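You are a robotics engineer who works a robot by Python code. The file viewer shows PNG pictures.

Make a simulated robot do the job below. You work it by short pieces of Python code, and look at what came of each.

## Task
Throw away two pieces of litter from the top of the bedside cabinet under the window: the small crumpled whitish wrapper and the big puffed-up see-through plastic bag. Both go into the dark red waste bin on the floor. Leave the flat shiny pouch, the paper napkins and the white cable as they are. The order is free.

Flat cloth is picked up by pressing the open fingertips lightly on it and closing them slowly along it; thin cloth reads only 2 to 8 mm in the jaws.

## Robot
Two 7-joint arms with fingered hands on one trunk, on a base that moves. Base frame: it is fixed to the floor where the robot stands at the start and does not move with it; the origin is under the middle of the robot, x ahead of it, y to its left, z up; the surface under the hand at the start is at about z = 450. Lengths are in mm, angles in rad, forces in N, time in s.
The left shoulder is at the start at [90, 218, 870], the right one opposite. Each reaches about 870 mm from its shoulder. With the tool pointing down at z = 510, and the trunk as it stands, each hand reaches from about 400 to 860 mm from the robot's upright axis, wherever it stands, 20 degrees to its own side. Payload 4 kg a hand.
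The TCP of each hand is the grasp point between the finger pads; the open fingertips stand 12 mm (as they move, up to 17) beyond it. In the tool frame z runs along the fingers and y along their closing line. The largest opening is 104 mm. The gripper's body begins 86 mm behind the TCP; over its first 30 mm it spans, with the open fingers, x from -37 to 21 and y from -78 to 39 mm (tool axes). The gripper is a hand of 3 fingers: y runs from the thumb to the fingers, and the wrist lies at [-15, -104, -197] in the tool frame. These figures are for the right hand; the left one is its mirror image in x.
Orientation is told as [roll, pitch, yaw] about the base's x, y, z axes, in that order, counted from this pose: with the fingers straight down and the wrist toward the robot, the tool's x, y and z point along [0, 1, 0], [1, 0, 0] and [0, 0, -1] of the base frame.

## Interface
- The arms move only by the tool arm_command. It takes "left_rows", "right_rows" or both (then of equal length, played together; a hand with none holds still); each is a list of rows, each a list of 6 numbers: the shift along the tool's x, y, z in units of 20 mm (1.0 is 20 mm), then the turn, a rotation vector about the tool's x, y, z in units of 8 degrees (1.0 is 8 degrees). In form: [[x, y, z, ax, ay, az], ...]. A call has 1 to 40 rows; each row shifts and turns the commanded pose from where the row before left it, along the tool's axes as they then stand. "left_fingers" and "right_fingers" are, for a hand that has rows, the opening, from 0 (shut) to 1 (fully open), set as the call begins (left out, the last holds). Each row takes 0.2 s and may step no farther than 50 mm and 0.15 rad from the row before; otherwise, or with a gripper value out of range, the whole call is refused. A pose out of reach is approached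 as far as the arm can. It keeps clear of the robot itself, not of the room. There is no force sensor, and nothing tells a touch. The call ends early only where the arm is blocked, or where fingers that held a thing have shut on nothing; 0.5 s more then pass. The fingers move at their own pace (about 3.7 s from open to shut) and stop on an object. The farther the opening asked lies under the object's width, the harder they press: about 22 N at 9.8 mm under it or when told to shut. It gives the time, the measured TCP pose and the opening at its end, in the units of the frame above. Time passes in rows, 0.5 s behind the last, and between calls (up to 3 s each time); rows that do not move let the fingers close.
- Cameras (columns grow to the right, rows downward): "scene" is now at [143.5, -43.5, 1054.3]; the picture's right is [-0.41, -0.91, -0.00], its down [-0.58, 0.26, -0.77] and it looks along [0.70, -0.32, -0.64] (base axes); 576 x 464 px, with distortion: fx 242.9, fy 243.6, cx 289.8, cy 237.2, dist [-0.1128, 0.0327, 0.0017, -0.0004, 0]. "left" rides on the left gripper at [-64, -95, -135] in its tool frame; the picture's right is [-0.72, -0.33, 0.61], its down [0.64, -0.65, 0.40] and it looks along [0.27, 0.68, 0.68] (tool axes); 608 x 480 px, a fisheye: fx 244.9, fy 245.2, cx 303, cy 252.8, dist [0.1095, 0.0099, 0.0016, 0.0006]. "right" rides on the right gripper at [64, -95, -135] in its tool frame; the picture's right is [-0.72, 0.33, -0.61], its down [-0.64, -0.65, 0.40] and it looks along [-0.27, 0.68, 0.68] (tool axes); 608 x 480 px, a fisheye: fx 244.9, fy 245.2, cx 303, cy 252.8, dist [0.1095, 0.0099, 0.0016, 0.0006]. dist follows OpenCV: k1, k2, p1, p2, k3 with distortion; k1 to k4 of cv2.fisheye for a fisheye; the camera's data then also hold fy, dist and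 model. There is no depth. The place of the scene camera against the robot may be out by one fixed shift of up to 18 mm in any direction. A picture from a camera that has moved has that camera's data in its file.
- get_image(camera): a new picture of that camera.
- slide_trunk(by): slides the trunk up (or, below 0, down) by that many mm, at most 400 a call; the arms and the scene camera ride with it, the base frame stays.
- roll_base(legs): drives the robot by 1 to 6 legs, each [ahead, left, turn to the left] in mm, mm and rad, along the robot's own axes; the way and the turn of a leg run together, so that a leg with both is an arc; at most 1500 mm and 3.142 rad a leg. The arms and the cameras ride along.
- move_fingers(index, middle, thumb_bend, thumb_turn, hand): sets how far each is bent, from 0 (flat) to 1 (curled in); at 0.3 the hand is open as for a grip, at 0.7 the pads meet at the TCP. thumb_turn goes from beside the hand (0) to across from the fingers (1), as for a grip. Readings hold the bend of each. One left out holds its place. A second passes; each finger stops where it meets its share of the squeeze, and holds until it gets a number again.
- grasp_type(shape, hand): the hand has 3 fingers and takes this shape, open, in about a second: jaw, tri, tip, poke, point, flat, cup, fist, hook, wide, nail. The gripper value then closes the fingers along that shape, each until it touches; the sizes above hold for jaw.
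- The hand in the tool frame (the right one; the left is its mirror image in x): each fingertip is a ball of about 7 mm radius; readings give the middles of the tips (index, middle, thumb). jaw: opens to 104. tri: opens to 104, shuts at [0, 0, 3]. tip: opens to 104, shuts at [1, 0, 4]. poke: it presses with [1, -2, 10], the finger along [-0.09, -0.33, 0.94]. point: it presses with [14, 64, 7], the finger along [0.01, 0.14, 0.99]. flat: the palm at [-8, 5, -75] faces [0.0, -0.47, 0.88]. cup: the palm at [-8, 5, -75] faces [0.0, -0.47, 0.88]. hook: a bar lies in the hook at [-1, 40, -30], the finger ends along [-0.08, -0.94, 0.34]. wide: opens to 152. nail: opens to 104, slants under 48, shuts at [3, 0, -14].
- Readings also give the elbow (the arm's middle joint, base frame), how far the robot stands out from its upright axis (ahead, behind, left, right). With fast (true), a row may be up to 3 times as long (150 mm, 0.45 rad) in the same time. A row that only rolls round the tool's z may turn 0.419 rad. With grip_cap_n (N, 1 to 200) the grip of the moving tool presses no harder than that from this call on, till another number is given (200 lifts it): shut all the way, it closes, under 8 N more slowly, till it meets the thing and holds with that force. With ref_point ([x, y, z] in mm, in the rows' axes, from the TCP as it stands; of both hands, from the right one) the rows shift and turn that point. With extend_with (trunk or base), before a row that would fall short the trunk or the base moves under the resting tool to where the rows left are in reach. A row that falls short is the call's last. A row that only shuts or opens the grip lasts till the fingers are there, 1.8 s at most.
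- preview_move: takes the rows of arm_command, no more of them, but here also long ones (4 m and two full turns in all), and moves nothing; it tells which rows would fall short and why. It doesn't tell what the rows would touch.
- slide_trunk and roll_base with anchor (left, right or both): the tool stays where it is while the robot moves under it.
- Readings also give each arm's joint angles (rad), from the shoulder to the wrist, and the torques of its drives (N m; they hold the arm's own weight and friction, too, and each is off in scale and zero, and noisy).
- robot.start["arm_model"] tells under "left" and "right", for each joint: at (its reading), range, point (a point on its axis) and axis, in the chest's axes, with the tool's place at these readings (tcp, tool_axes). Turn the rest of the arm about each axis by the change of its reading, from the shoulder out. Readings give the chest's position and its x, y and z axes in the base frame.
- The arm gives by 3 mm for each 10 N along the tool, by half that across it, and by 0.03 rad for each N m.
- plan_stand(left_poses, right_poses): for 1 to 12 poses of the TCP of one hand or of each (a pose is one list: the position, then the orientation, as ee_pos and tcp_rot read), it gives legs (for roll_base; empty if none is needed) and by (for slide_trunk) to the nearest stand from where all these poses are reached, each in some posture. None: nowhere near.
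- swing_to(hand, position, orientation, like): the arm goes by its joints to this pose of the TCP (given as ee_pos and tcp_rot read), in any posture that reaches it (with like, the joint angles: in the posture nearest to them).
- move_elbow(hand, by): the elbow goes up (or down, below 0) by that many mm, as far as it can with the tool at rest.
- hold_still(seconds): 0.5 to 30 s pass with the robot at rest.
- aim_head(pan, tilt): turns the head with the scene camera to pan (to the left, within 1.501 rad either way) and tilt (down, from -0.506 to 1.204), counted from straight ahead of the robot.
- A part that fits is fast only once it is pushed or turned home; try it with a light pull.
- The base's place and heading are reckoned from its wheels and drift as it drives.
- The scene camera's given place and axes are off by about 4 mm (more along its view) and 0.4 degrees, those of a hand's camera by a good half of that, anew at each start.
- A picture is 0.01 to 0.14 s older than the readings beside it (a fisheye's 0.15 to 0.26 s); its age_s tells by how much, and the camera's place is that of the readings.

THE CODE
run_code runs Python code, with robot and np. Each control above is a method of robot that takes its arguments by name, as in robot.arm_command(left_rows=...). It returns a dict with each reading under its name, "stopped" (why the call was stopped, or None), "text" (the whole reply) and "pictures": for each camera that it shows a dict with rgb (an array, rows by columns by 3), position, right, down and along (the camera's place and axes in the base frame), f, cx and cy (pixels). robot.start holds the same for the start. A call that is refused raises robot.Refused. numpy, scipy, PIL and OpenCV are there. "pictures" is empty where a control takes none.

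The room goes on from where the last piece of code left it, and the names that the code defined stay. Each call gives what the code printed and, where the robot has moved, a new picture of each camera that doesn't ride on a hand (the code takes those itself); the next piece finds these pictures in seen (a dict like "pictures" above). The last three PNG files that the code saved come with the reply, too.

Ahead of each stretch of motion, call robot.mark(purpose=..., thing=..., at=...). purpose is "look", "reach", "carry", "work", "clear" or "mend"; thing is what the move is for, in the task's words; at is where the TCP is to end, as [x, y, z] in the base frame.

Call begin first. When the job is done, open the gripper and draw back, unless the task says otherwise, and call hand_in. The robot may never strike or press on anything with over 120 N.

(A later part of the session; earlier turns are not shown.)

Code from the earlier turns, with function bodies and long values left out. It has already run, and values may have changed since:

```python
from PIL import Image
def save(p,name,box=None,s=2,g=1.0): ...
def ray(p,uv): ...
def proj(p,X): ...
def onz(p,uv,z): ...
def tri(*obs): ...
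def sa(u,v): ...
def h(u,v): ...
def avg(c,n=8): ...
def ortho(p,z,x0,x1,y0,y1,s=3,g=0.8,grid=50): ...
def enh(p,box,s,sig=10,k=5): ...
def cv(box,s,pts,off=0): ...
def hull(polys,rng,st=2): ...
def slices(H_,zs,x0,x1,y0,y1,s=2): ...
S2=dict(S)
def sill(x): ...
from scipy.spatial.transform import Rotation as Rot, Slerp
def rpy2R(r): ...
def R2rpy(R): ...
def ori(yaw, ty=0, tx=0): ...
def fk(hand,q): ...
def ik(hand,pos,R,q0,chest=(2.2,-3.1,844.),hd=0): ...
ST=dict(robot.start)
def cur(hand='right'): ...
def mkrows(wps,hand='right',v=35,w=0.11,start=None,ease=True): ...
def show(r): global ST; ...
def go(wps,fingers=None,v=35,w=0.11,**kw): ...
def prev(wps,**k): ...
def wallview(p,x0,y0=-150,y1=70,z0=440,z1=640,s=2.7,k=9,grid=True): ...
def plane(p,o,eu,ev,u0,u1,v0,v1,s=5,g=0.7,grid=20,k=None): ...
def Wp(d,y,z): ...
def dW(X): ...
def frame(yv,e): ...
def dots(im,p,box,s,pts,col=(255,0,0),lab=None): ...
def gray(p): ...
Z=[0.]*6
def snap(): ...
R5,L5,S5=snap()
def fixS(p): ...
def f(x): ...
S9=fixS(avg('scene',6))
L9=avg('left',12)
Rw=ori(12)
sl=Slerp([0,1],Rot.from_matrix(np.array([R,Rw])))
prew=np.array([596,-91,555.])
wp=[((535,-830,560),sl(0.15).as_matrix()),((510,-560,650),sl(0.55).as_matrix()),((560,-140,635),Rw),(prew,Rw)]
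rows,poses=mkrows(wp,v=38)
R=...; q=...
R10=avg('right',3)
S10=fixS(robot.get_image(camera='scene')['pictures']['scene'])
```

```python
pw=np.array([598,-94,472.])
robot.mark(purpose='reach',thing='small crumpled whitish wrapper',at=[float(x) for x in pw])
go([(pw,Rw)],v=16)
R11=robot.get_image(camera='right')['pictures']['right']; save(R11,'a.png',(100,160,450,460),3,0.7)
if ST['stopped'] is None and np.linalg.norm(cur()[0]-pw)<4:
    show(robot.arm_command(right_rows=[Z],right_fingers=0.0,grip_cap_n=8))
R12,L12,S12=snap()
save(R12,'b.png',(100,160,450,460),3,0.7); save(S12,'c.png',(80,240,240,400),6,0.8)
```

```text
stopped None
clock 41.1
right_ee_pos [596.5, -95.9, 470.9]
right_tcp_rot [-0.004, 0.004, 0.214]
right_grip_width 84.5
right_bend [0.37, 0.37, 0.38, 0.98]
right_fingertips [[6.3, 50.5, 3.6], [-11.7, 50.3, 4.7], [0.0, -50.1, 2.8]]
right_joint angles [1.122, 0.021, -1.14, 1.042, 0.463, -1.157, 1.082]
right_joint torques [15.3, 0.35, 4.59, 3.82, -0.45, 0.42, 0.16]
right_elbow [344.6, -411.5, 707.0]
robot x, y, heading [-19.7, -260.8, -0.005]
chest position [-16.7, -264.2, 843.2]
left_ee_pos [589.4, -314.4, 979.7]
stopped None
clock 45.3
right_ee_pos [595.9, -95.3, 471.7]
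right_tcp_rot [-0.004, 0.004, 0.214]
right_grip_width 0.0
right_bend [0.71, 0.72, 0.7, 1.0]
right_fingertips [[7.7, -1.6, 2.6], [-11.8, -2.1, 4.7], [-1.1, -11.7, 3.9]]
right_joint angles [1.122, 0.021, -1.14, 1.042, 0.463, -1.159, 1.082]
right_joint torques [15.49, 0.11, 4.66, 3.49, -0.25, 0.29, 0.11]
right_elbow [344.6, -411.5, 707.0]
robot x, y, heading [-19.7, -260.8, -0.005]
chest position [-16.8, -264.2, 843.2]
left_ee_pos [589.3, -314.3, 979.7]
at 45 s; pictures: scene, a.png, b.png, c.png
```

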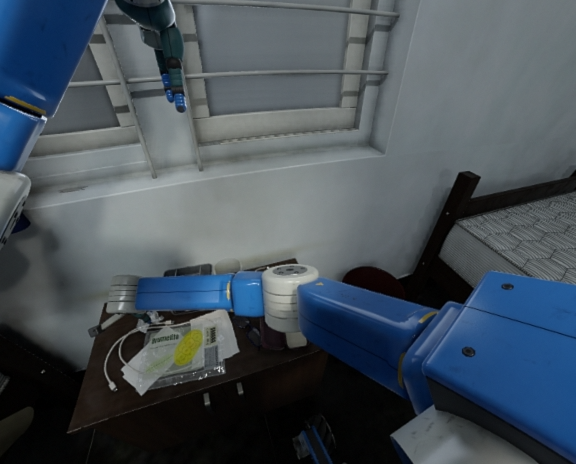

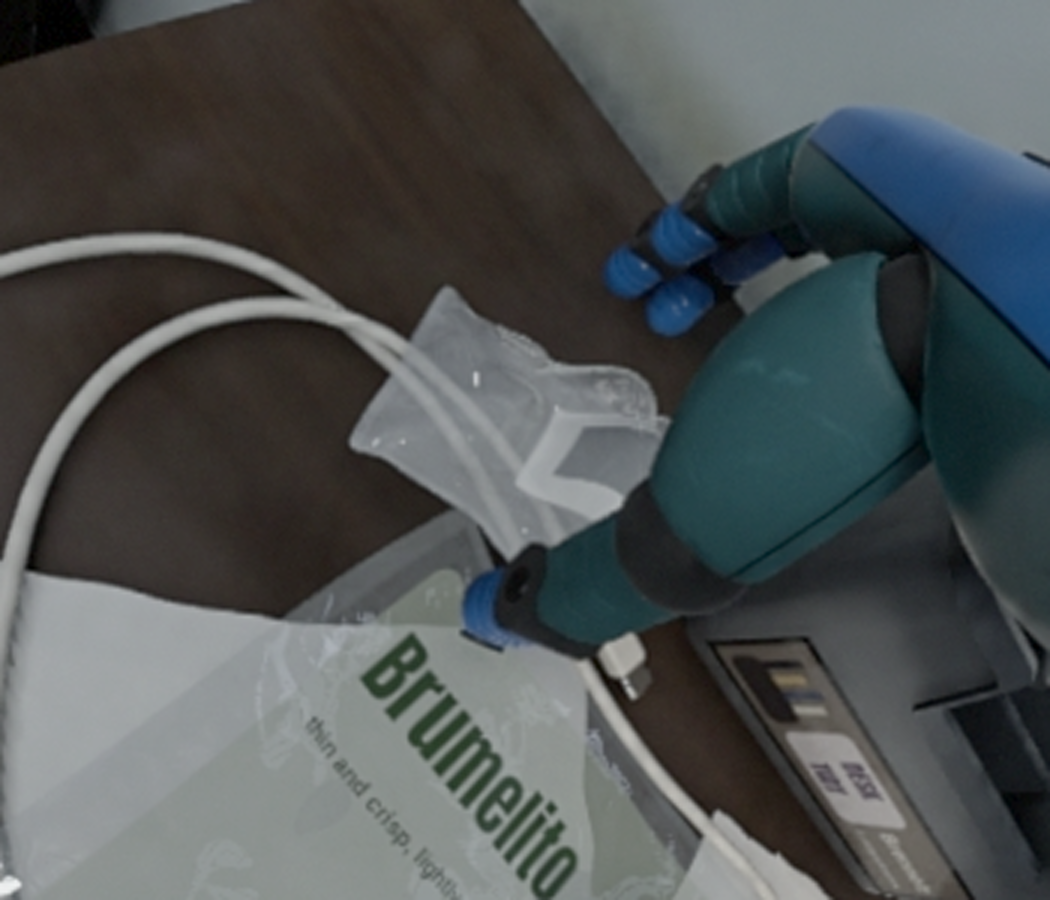

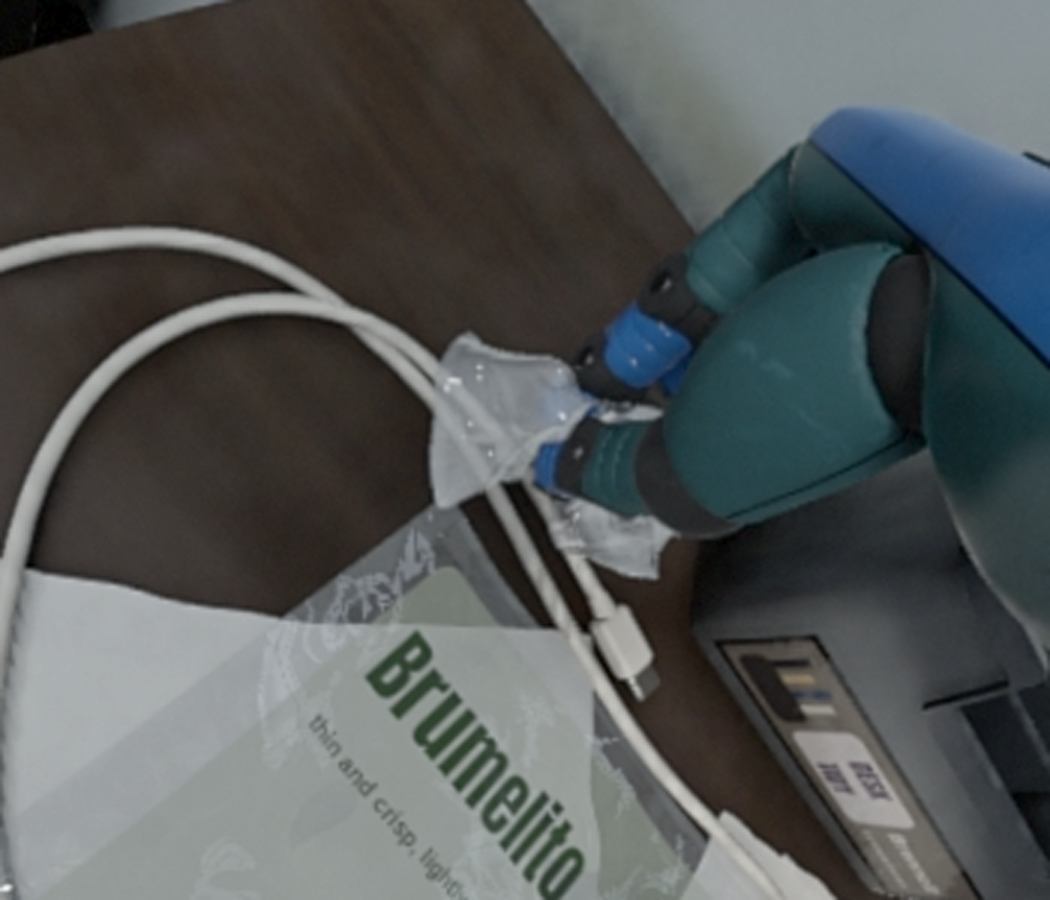

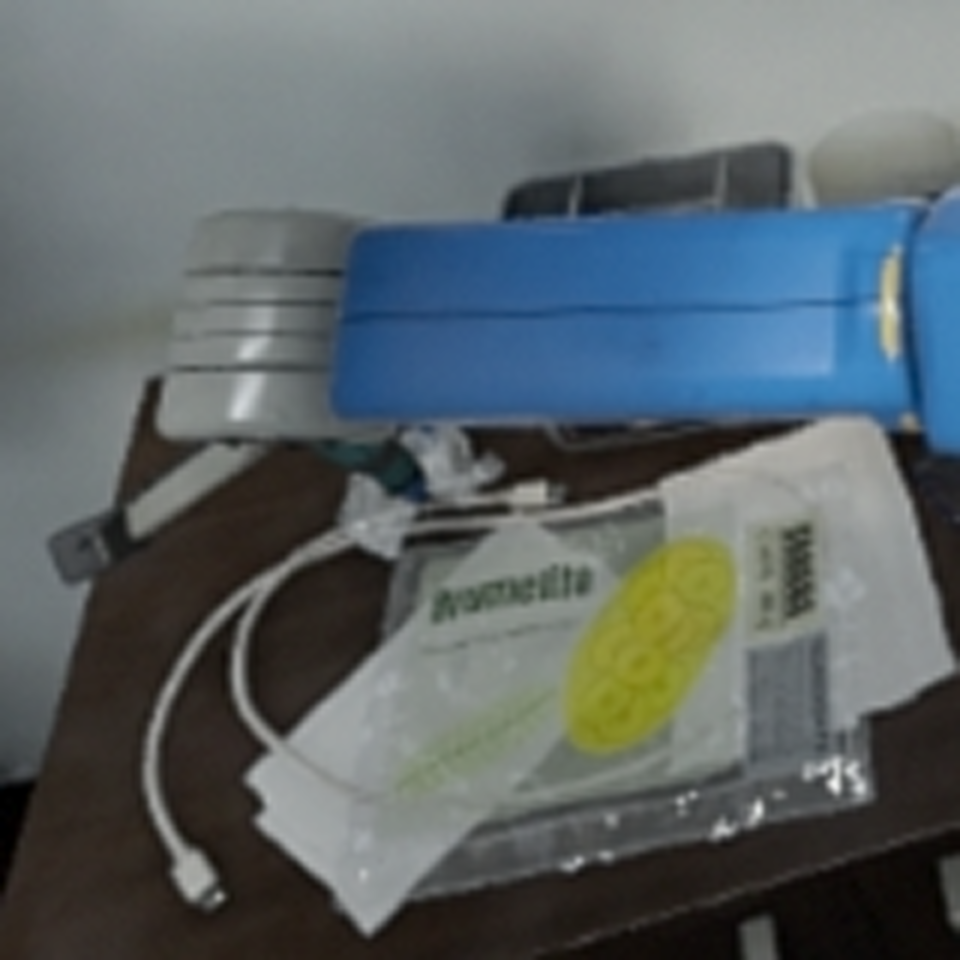

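```python
robot.mark(purpose='carry',thing='small crumpled whitish wrapper',at=[575.,-92.,590.])
go([((594,-92,510),Rw),((575,-92,590),Rw)],v=18)
R13,L13,S13=snap()
save(R13,'b.png',None,2,0.7); save(S13,'c.png',(80,240,240,400),6,0.8)
Rd=ori(-35,0,-20); sl=Slerp([0,1],Rot.from_matrix(np.array([Rw,Rd])))
pd=np.array([530,-856,295.])
wp=[((545,-165,640),Rw),((510,-540,635),sl(0.45).as_matrix()),((525,-820,520),sl(0.85).as_matrix()),(pd,Rd)]
rows,poses=mkrows(wp,v=36); print(len(rows),max(np.linalg.norm(r[:3])*20 for r in rows))
q=np.array(ST['right_joint angles'])
for p,R in poses[::2]+poses[-1:]:
    q,e,pts=ik('right',p,R,q,np.array(ST['chest position']))
    print(p.round(),'cam',(p+R@[64,-95,-135]).round(),'elb',pts[3].round(),'wr',pts[5].round(),round(e,1),q[3].round(2))
print(robot.preview_move(right_rows=rows)['text'])
```

```text
stopped None
clock 47.5
right_ee_pos [574.7, -89.6, 589.9]
right_tcp_rot [0.004, -0.002, 0.203]
right_grip_width 0.0
right_bend [0.71, 0.72, 0.7, 1.0]
right_fingertips [[7.7, -1.6, 2.6], [-11.1, -1.9, 5.4], [-1.1, -11.7, 3.9]]
right_joint angles [1.234, 0.108, -1.031, 1.318, 0.552, -1.435, 1.105]
right_joint torques [15.74, 1.74, 5.82, 2.86, -0.24, 0.32, 0.11]
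right_elbow [364.7, -427.4, 747.7]
robot x, y, heading [-19.7, -260.8, -0.005]
chest position [-16.8, -264.2, 843.6]
left_ee_pos [589.3, -314.4, 979.8]
30 42.59076335705335
[571. -98. 597.] cam [465. -55. 732.] elb [ 385. -444.  802.] wr [ 471. -134.  794.] 0.0 1.37
[ 550. -145.  635.] cam [ 444. -102.  770.] elb [ 393. -496.  866.] wr [ 451. -182.  832.] 0.0 1.62
[ 538. -208.  640.] cam [ 431. -160.  773.] elb [ 384. -551.  897.] wr [ 433. -239.  835.] 0.0 1.84
[ 528. -278.  639.] cam [ 421. -221.  769.] elb [ 364. -607.  911.] wr [ 416. -300.  832.] 0.0 2.03
[ 520. -351.  639.] cam [ 413. -286.  764.] elb [ 331. -666.  912.] wr [ 401. -364.  828.] 0.0 2.17
[ 514. -426.  638.] cam [ 408. -353.  759.] elb [ 282. -721.  907.] wr [ 388. -429.  823.] 0.0 2.27
[ 511. -499.  636.] cam [ 407. -418.  754.] elb [ 226. -761.  902.] wr [ 380. -492.  817.] 0.0 2.32
[ 510. -570.  633.] cam [ 409. -481.  747.] elb [ 173. -784.  904.] wr [ 375. -552.  810.] 0.0 2.3
[ 513. -650.  617.] cam [ 415. -552.  727.] elb [ 132. -794.  911.] wr [ 374. -621.  789.] 0.0 2.21
[ 518. -729.  588.] cam [ 424. -623.  695.] elb [ 115. -798.  910.] wr [ 375. -688.  756.] 0.0 2.06
[ 522. -791.  552.] cam [ 434. -678.  655.] elb [ 116. -801.  890.] wr [ 378. -738.  715.] 0.0 1.88
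[ 525. -823.  512.] cam [ 442. -703.  612.] elb [ 120. -802.  854.] wr [ 380. -759.  670.] 0.0 1.75
[ 527. -840.  456.] cam [ 447. -716.  554.] elb [ 122. -798.  797.] wr [ 382. -769.  611.] 0.0 1.59
[ 529. -852.  381.] cam [ 451. -725.  477.] elb [ 122. -775.  719.] wr [ 384. -775.  533.] 0.0 1.35
[ 530. -856.  308.] cam [ 455. -726.  403.] elb [ 129. -729.  647.] wr [ 385. -774.  458.] 0.0 1.05
[ 530. -856.  295.] cam [ 456. -726.  389.] elb [ 129. -713.  629.] wr [ 386. -773.  445.] 0.0 0.98
every row is in reach
right fingertips at the last pose, as now bent (base frame): [[538.0, -853.0, 293.0], [528.0, -868.0, 292.0], [525.0, -854.0, 289.0]]
at 47 s; pictures: scene, b.png, c.png
```

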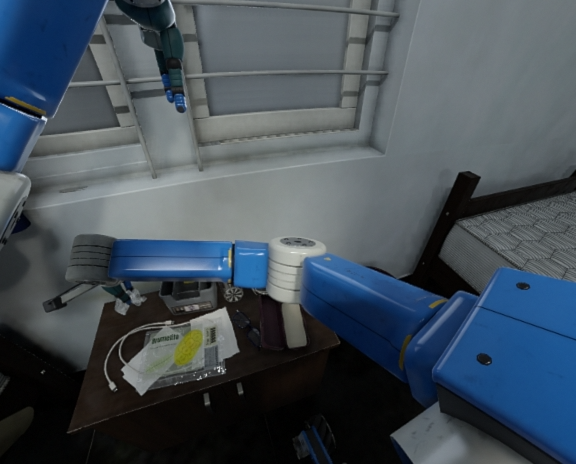

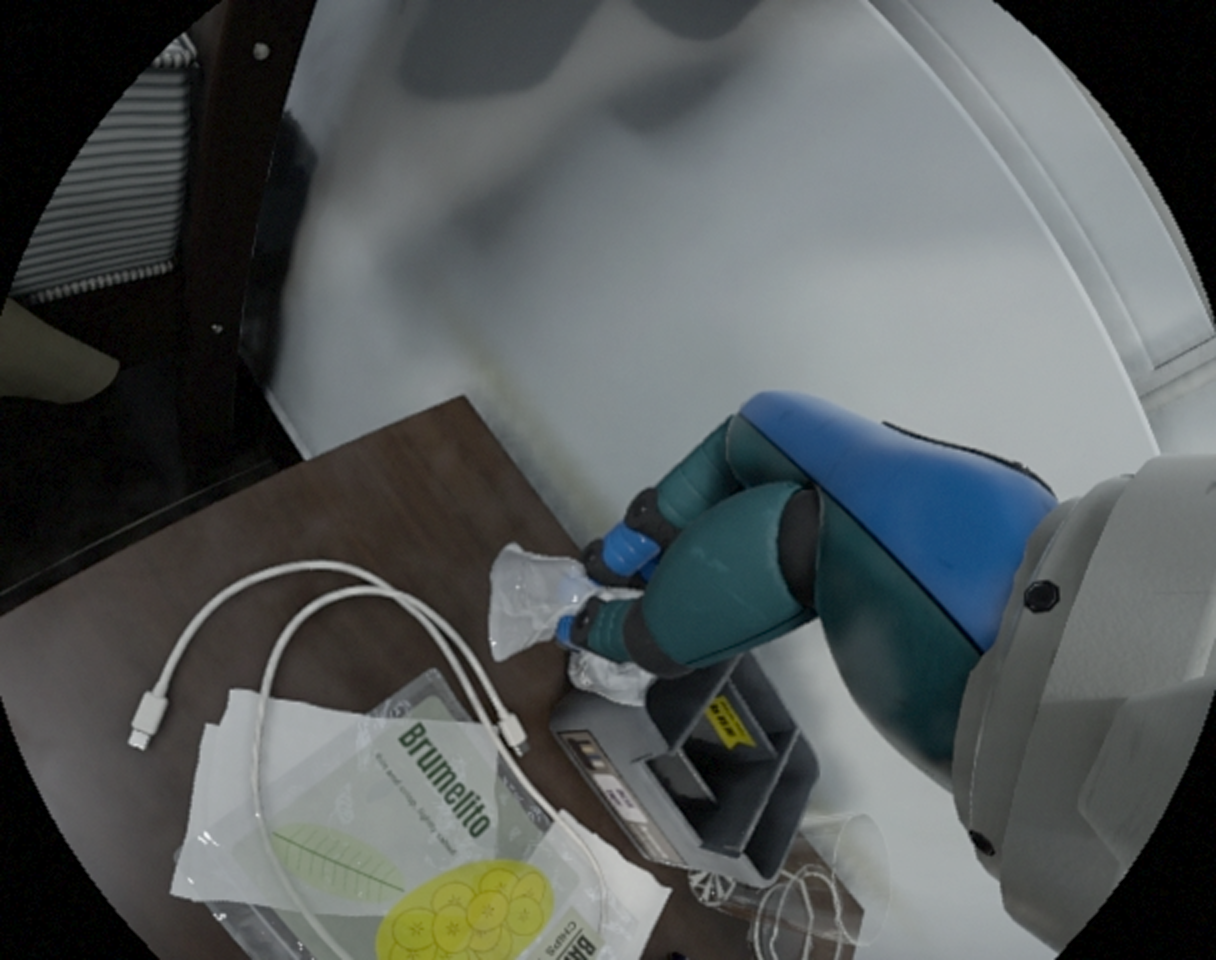

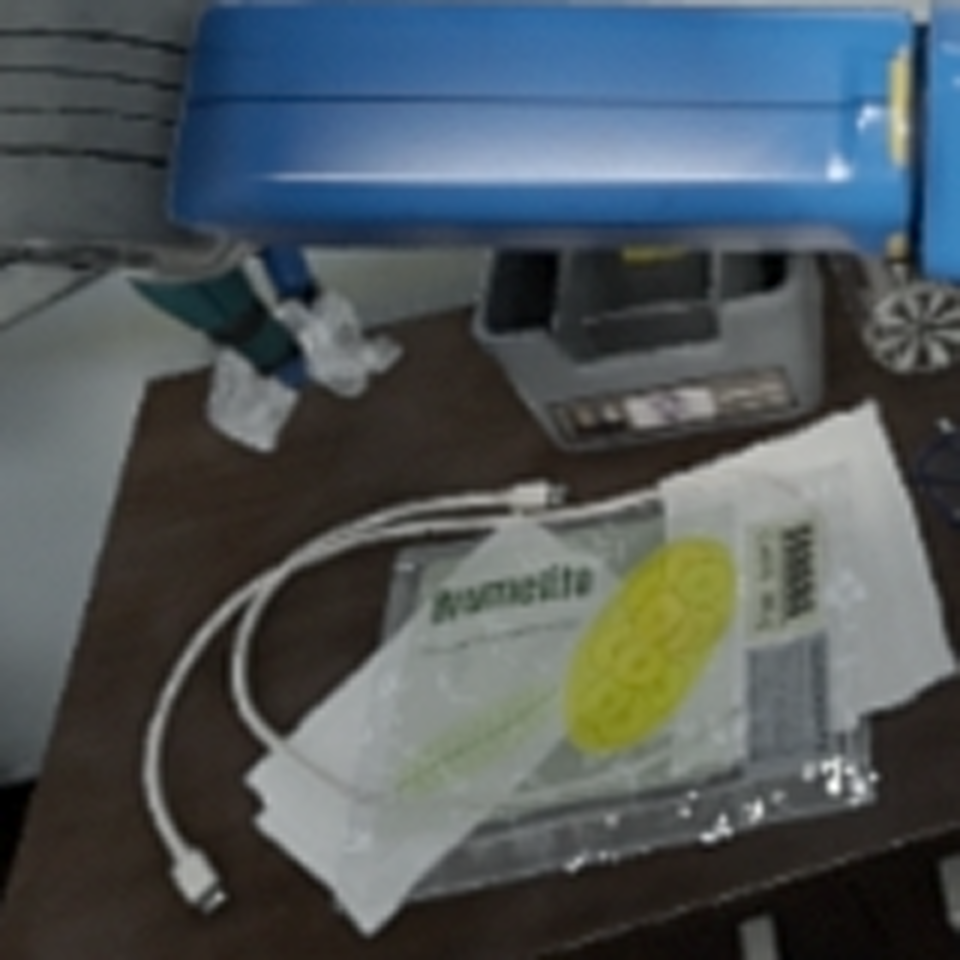

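```python
robot.mark(purpose='carry',thing='small crumpled whitish wrapper',at=[float(x) for x in pd])
go(wp,v=36)
R14,L14,S14=snap()
save(R14,'b.png',None,2,0.6); save(S14,'c.png',(300,220,460,360),6,0.6)
```

```text
stopped None
clock 54.5
right_ee_pos [534.9, -859.6, 297.3]
right_tcp_rot [0.002, -0.353, -0.608]
right_grip_width 0.0
right_bend [0.71, 0.72, 0.7, 1.0]
right_fingertips [[6.7, -0.1, 2.6], [-11.1, -1.9, 5.4], [-0.8, -10.8, 4.5]]
right_joint angles [0.162, 0.812, -0.422, 0.986, -0.36, -0.391, 1.585]
right_joint torques [7.79, 11.75, 3.55, 2.85, -0.05, 0.0, 0.01]
right_elbow [125.6, -711.0, 623.8]
robot x, y, heading [-19.7, -260.8, -0.005]
chest position [-18.0, -266.3, 844.5]
left_ee_pos [589.4, -315.2, 978.3]
at 55 s; pictures: scene, b.png, c.png
```

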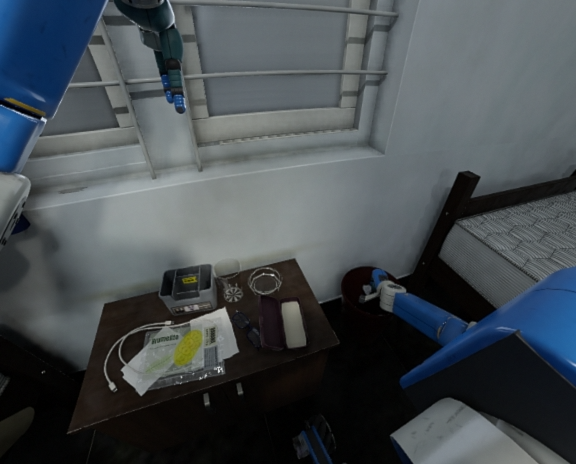

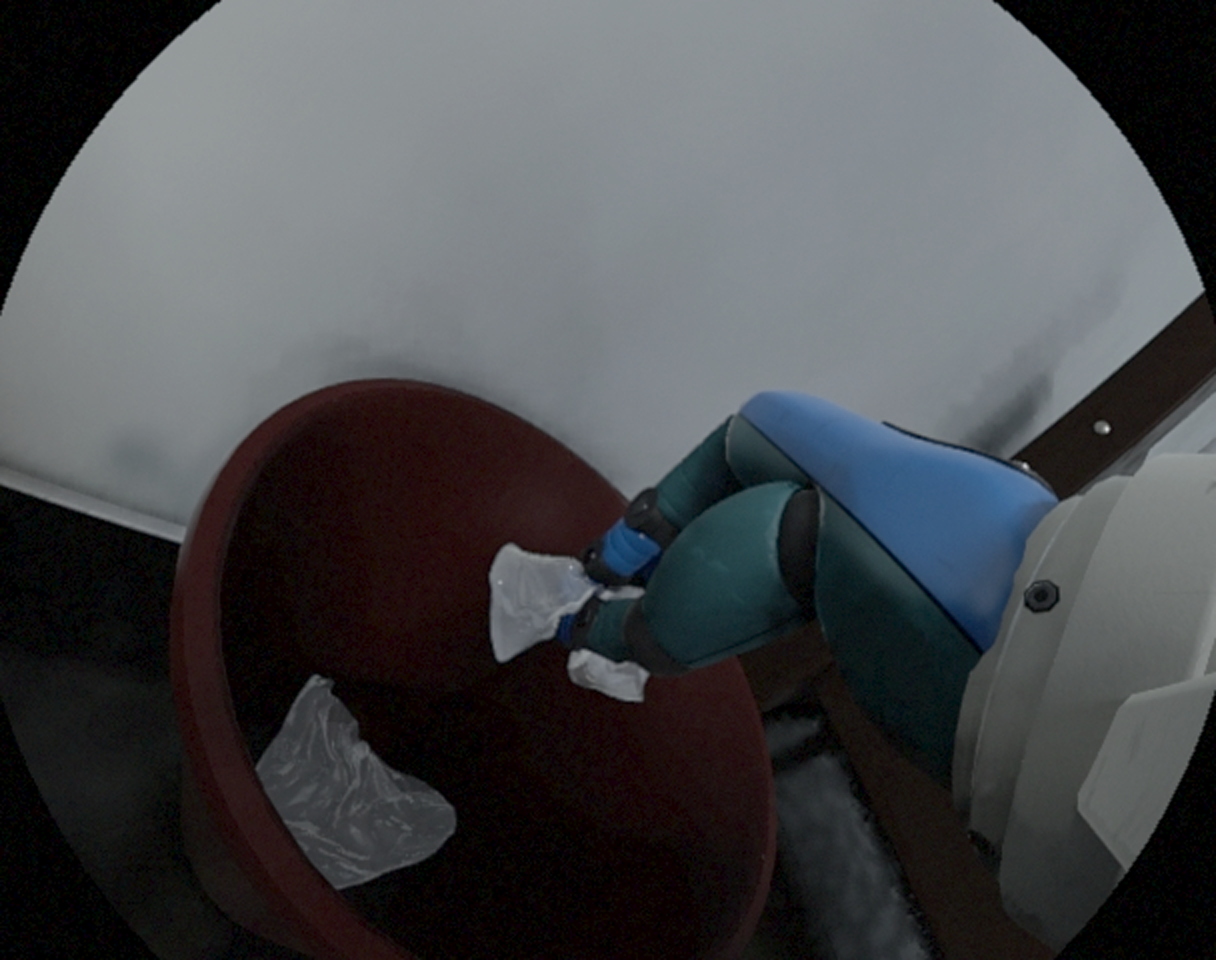

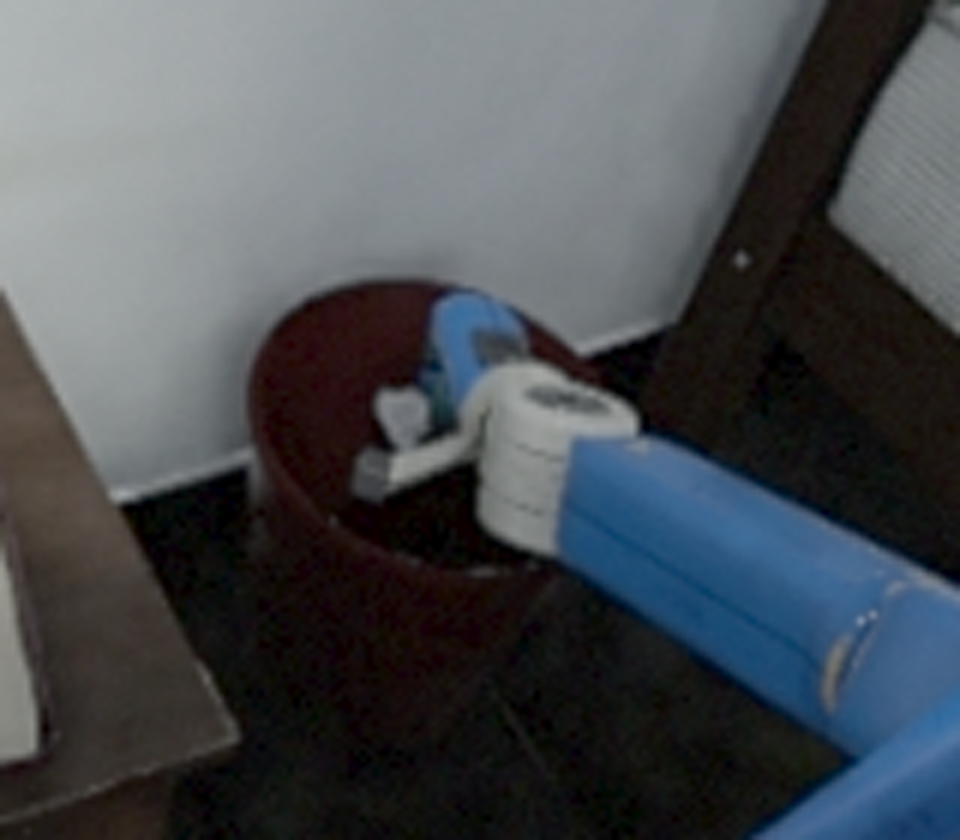

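```python
robot.mark(purpose='clear',thing='small crumpled whitish wrapper',at=[float(x) for x in cur()[0]])
show(robot.arm_command(right_rows=[Z],right_fingers=0.7))
R15,L15,S15=snap()
save(R15,'b.png',None,2,0.6)
```

```text
stopped None
clock 55.7
right_ee_pos [535.0, -859.6, 297.3]
right_tcp_rot [0.002, -0.353, -0.608]
right_grip_width 104.1
right_bend [0.31, 0.29, 0.3, 0.97]
right_fingertips [[5.9, 56.6, 3.2], [-11.2, 59.8, 3.3], [-0.2, -60.8, 1.2]]
right_joint angles [0.162, 0.812, -0.422, 0.986, -0.36, -0.391, 1.585]
right_joint torques [8.34, 11.07, 4.13, 3.02, -0.16, 0.05, 0.1]
right_elbow [125.6, -711.0, 623.8]
robot x, y, heading [-19.7, -260.8, -0.005]
chest position [-18.0, -266.3, 844.5]
left_ee_pos [589.5, -315.2, 978.3]
at 56 s; pictures: scene, b.png
```

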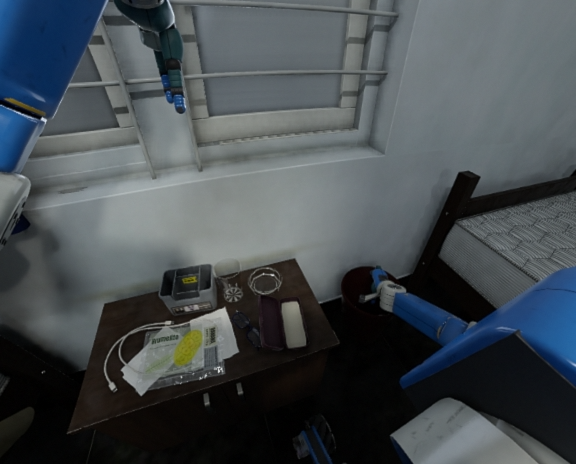

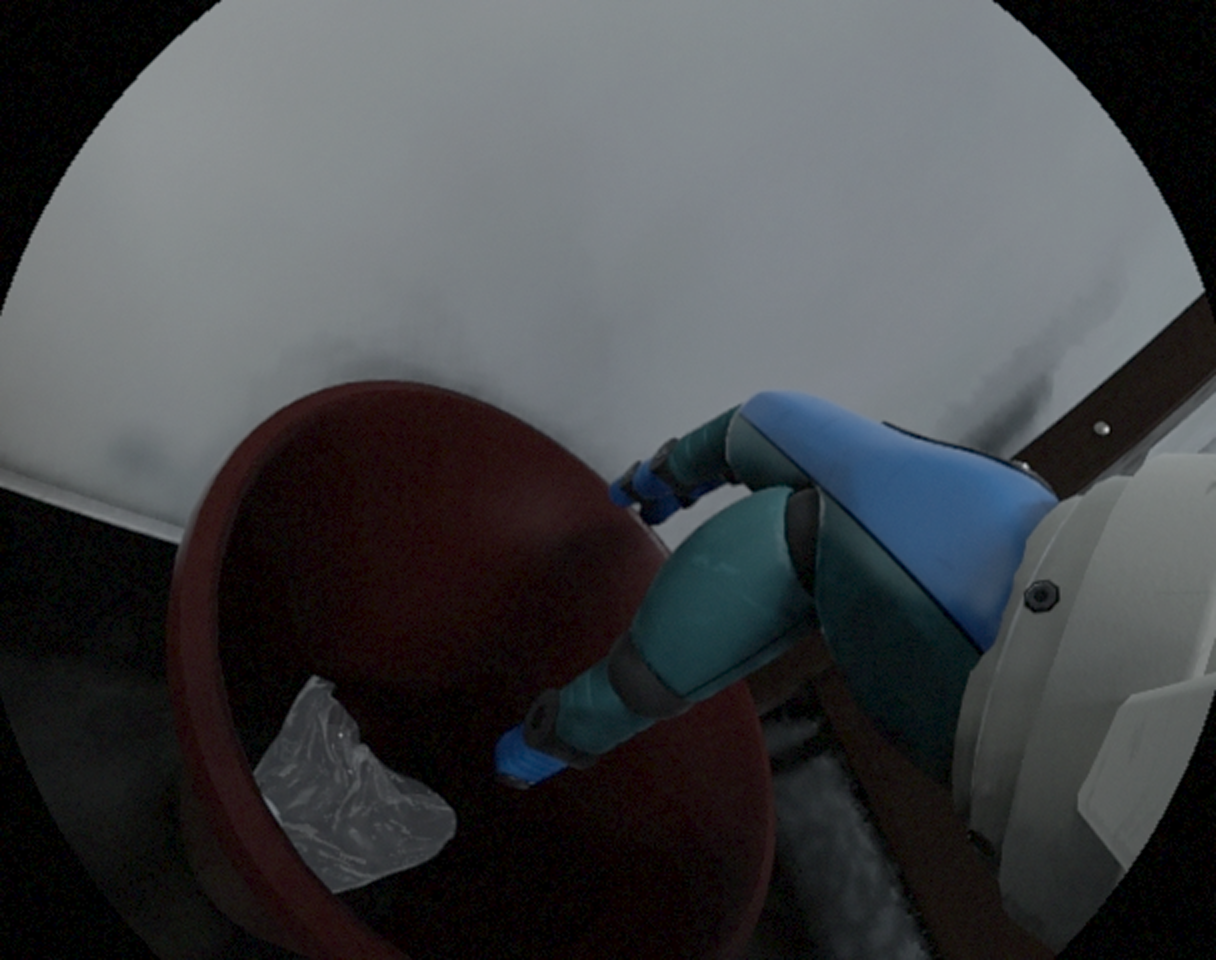

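```python
pe=np.array([530,-875,580.])
robot.mark(purpose='clear',thing='small crumpled whitish wrapper',at=[float(x) for x in pe])
go([(pe,ori(-35,0,-10))],v=36)
R16=avg('right',3); L16,S16=[robot.get_image(camera=c)['pictures'][c] for c in ('left','scene')]
u,v=proj(R16,[[533,-858,150]])[0].astype(int)
save(R16,'a.png',(max(u-110,0),max(v-120,0),u+130,min(v+110,480)),4,0.55)
Image.fromarray(np.vstack([ortho(p,453,330,740,-600,80,1.5,0.8,50) for p in (S2,fixS(S16))])).save('b.png')
```

```text
stopped None
clock 59.0
right_ee_pos [529.2, -875.1, 578.8]
right_tcp_rot [-0.002, -0.173, -0.611]
right_grip_width 105.0
right_bend [0.29, 0.29, 0.29, 0.97]
right_fingertips [[6.2, 59.9, 2.1], [-11.2, 59.8, 3.3], [-0.2, -60.8, 1.2]]
right_joint angles [0.229, 1.625, -0.525, 1.632, 0.829, -0.744, 1.161]
right_joint torques [7.51, 14.24, 6.56, -0.52, -0.37, 0.45, 0.13]
right_elbow [98.5, -806.4, 856.1]
robot x, y, heading [-19.7, -260.8, -0.005]
chest position [-16.6, -266.2, 845.2]
left_ee_pos [589.5, -315.2, 978.3]
right std 1.7646169312725053
at 59 s; pictures: scene, a.png, b.png
```

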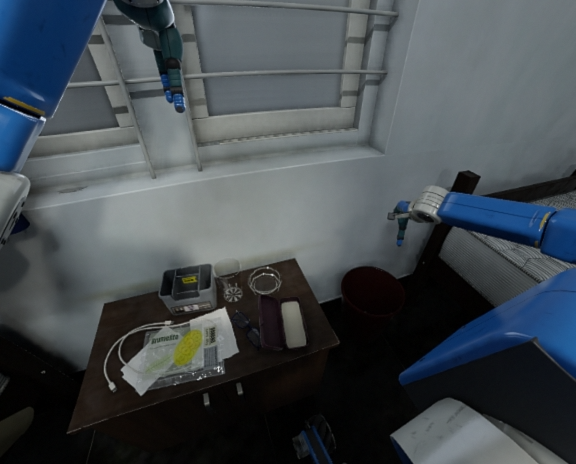

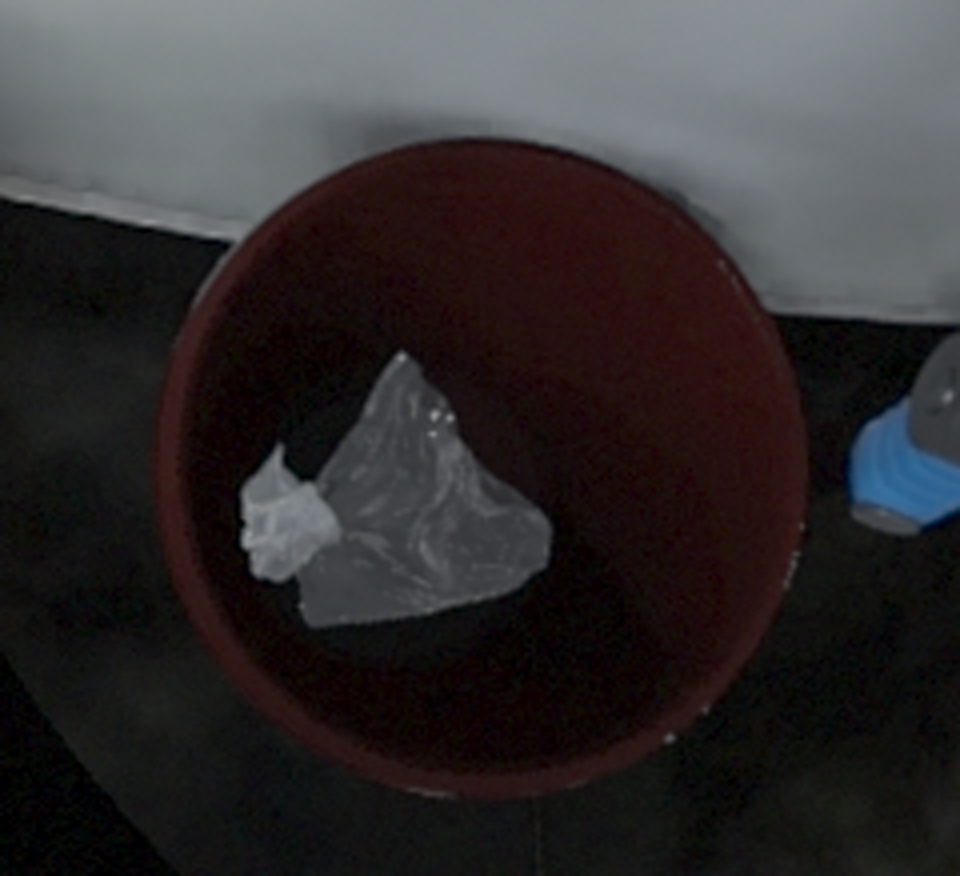

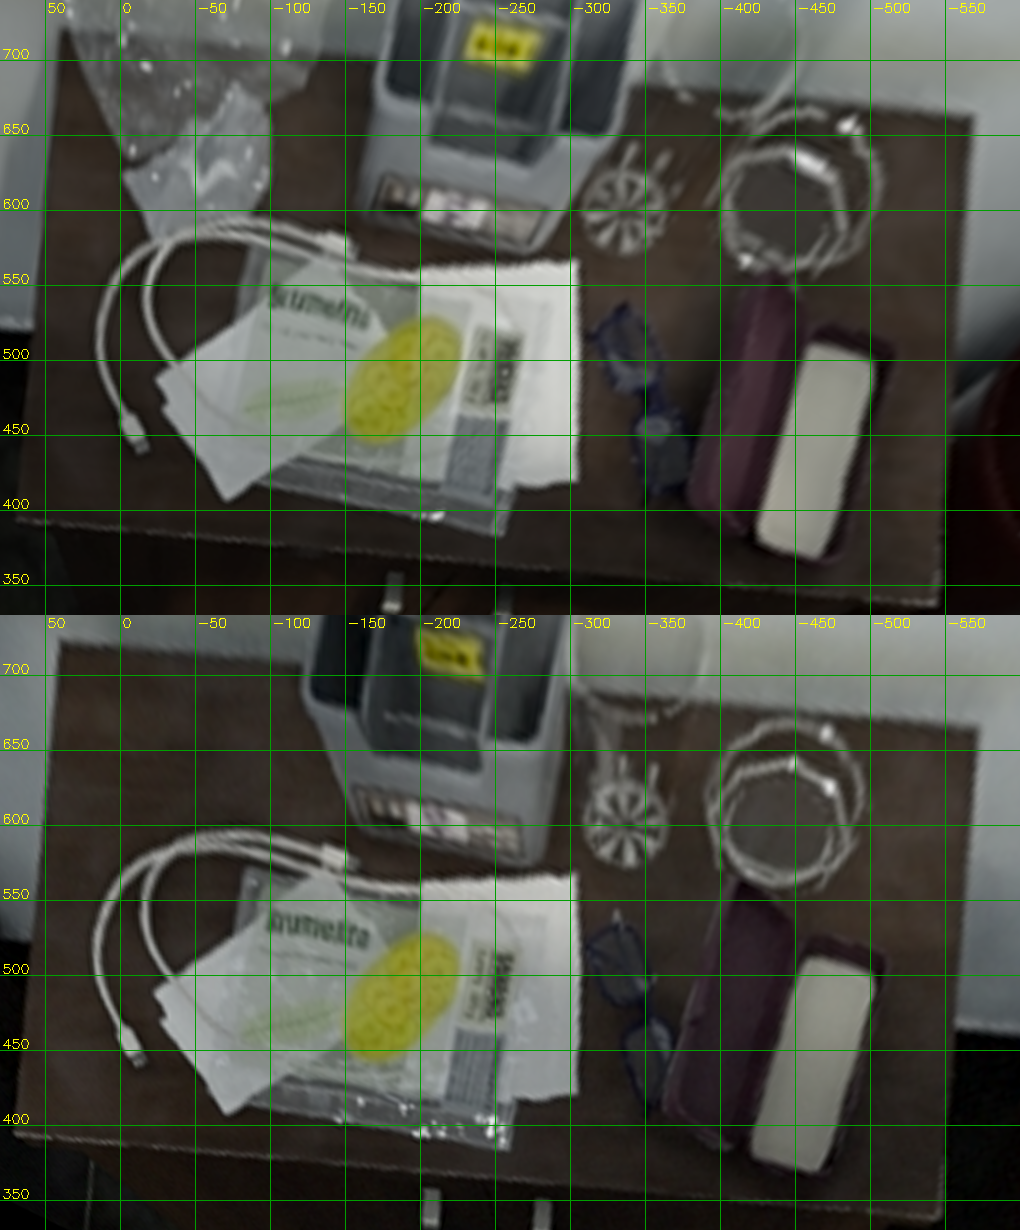

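Request:
hand_in()

```text
Handed in.
```

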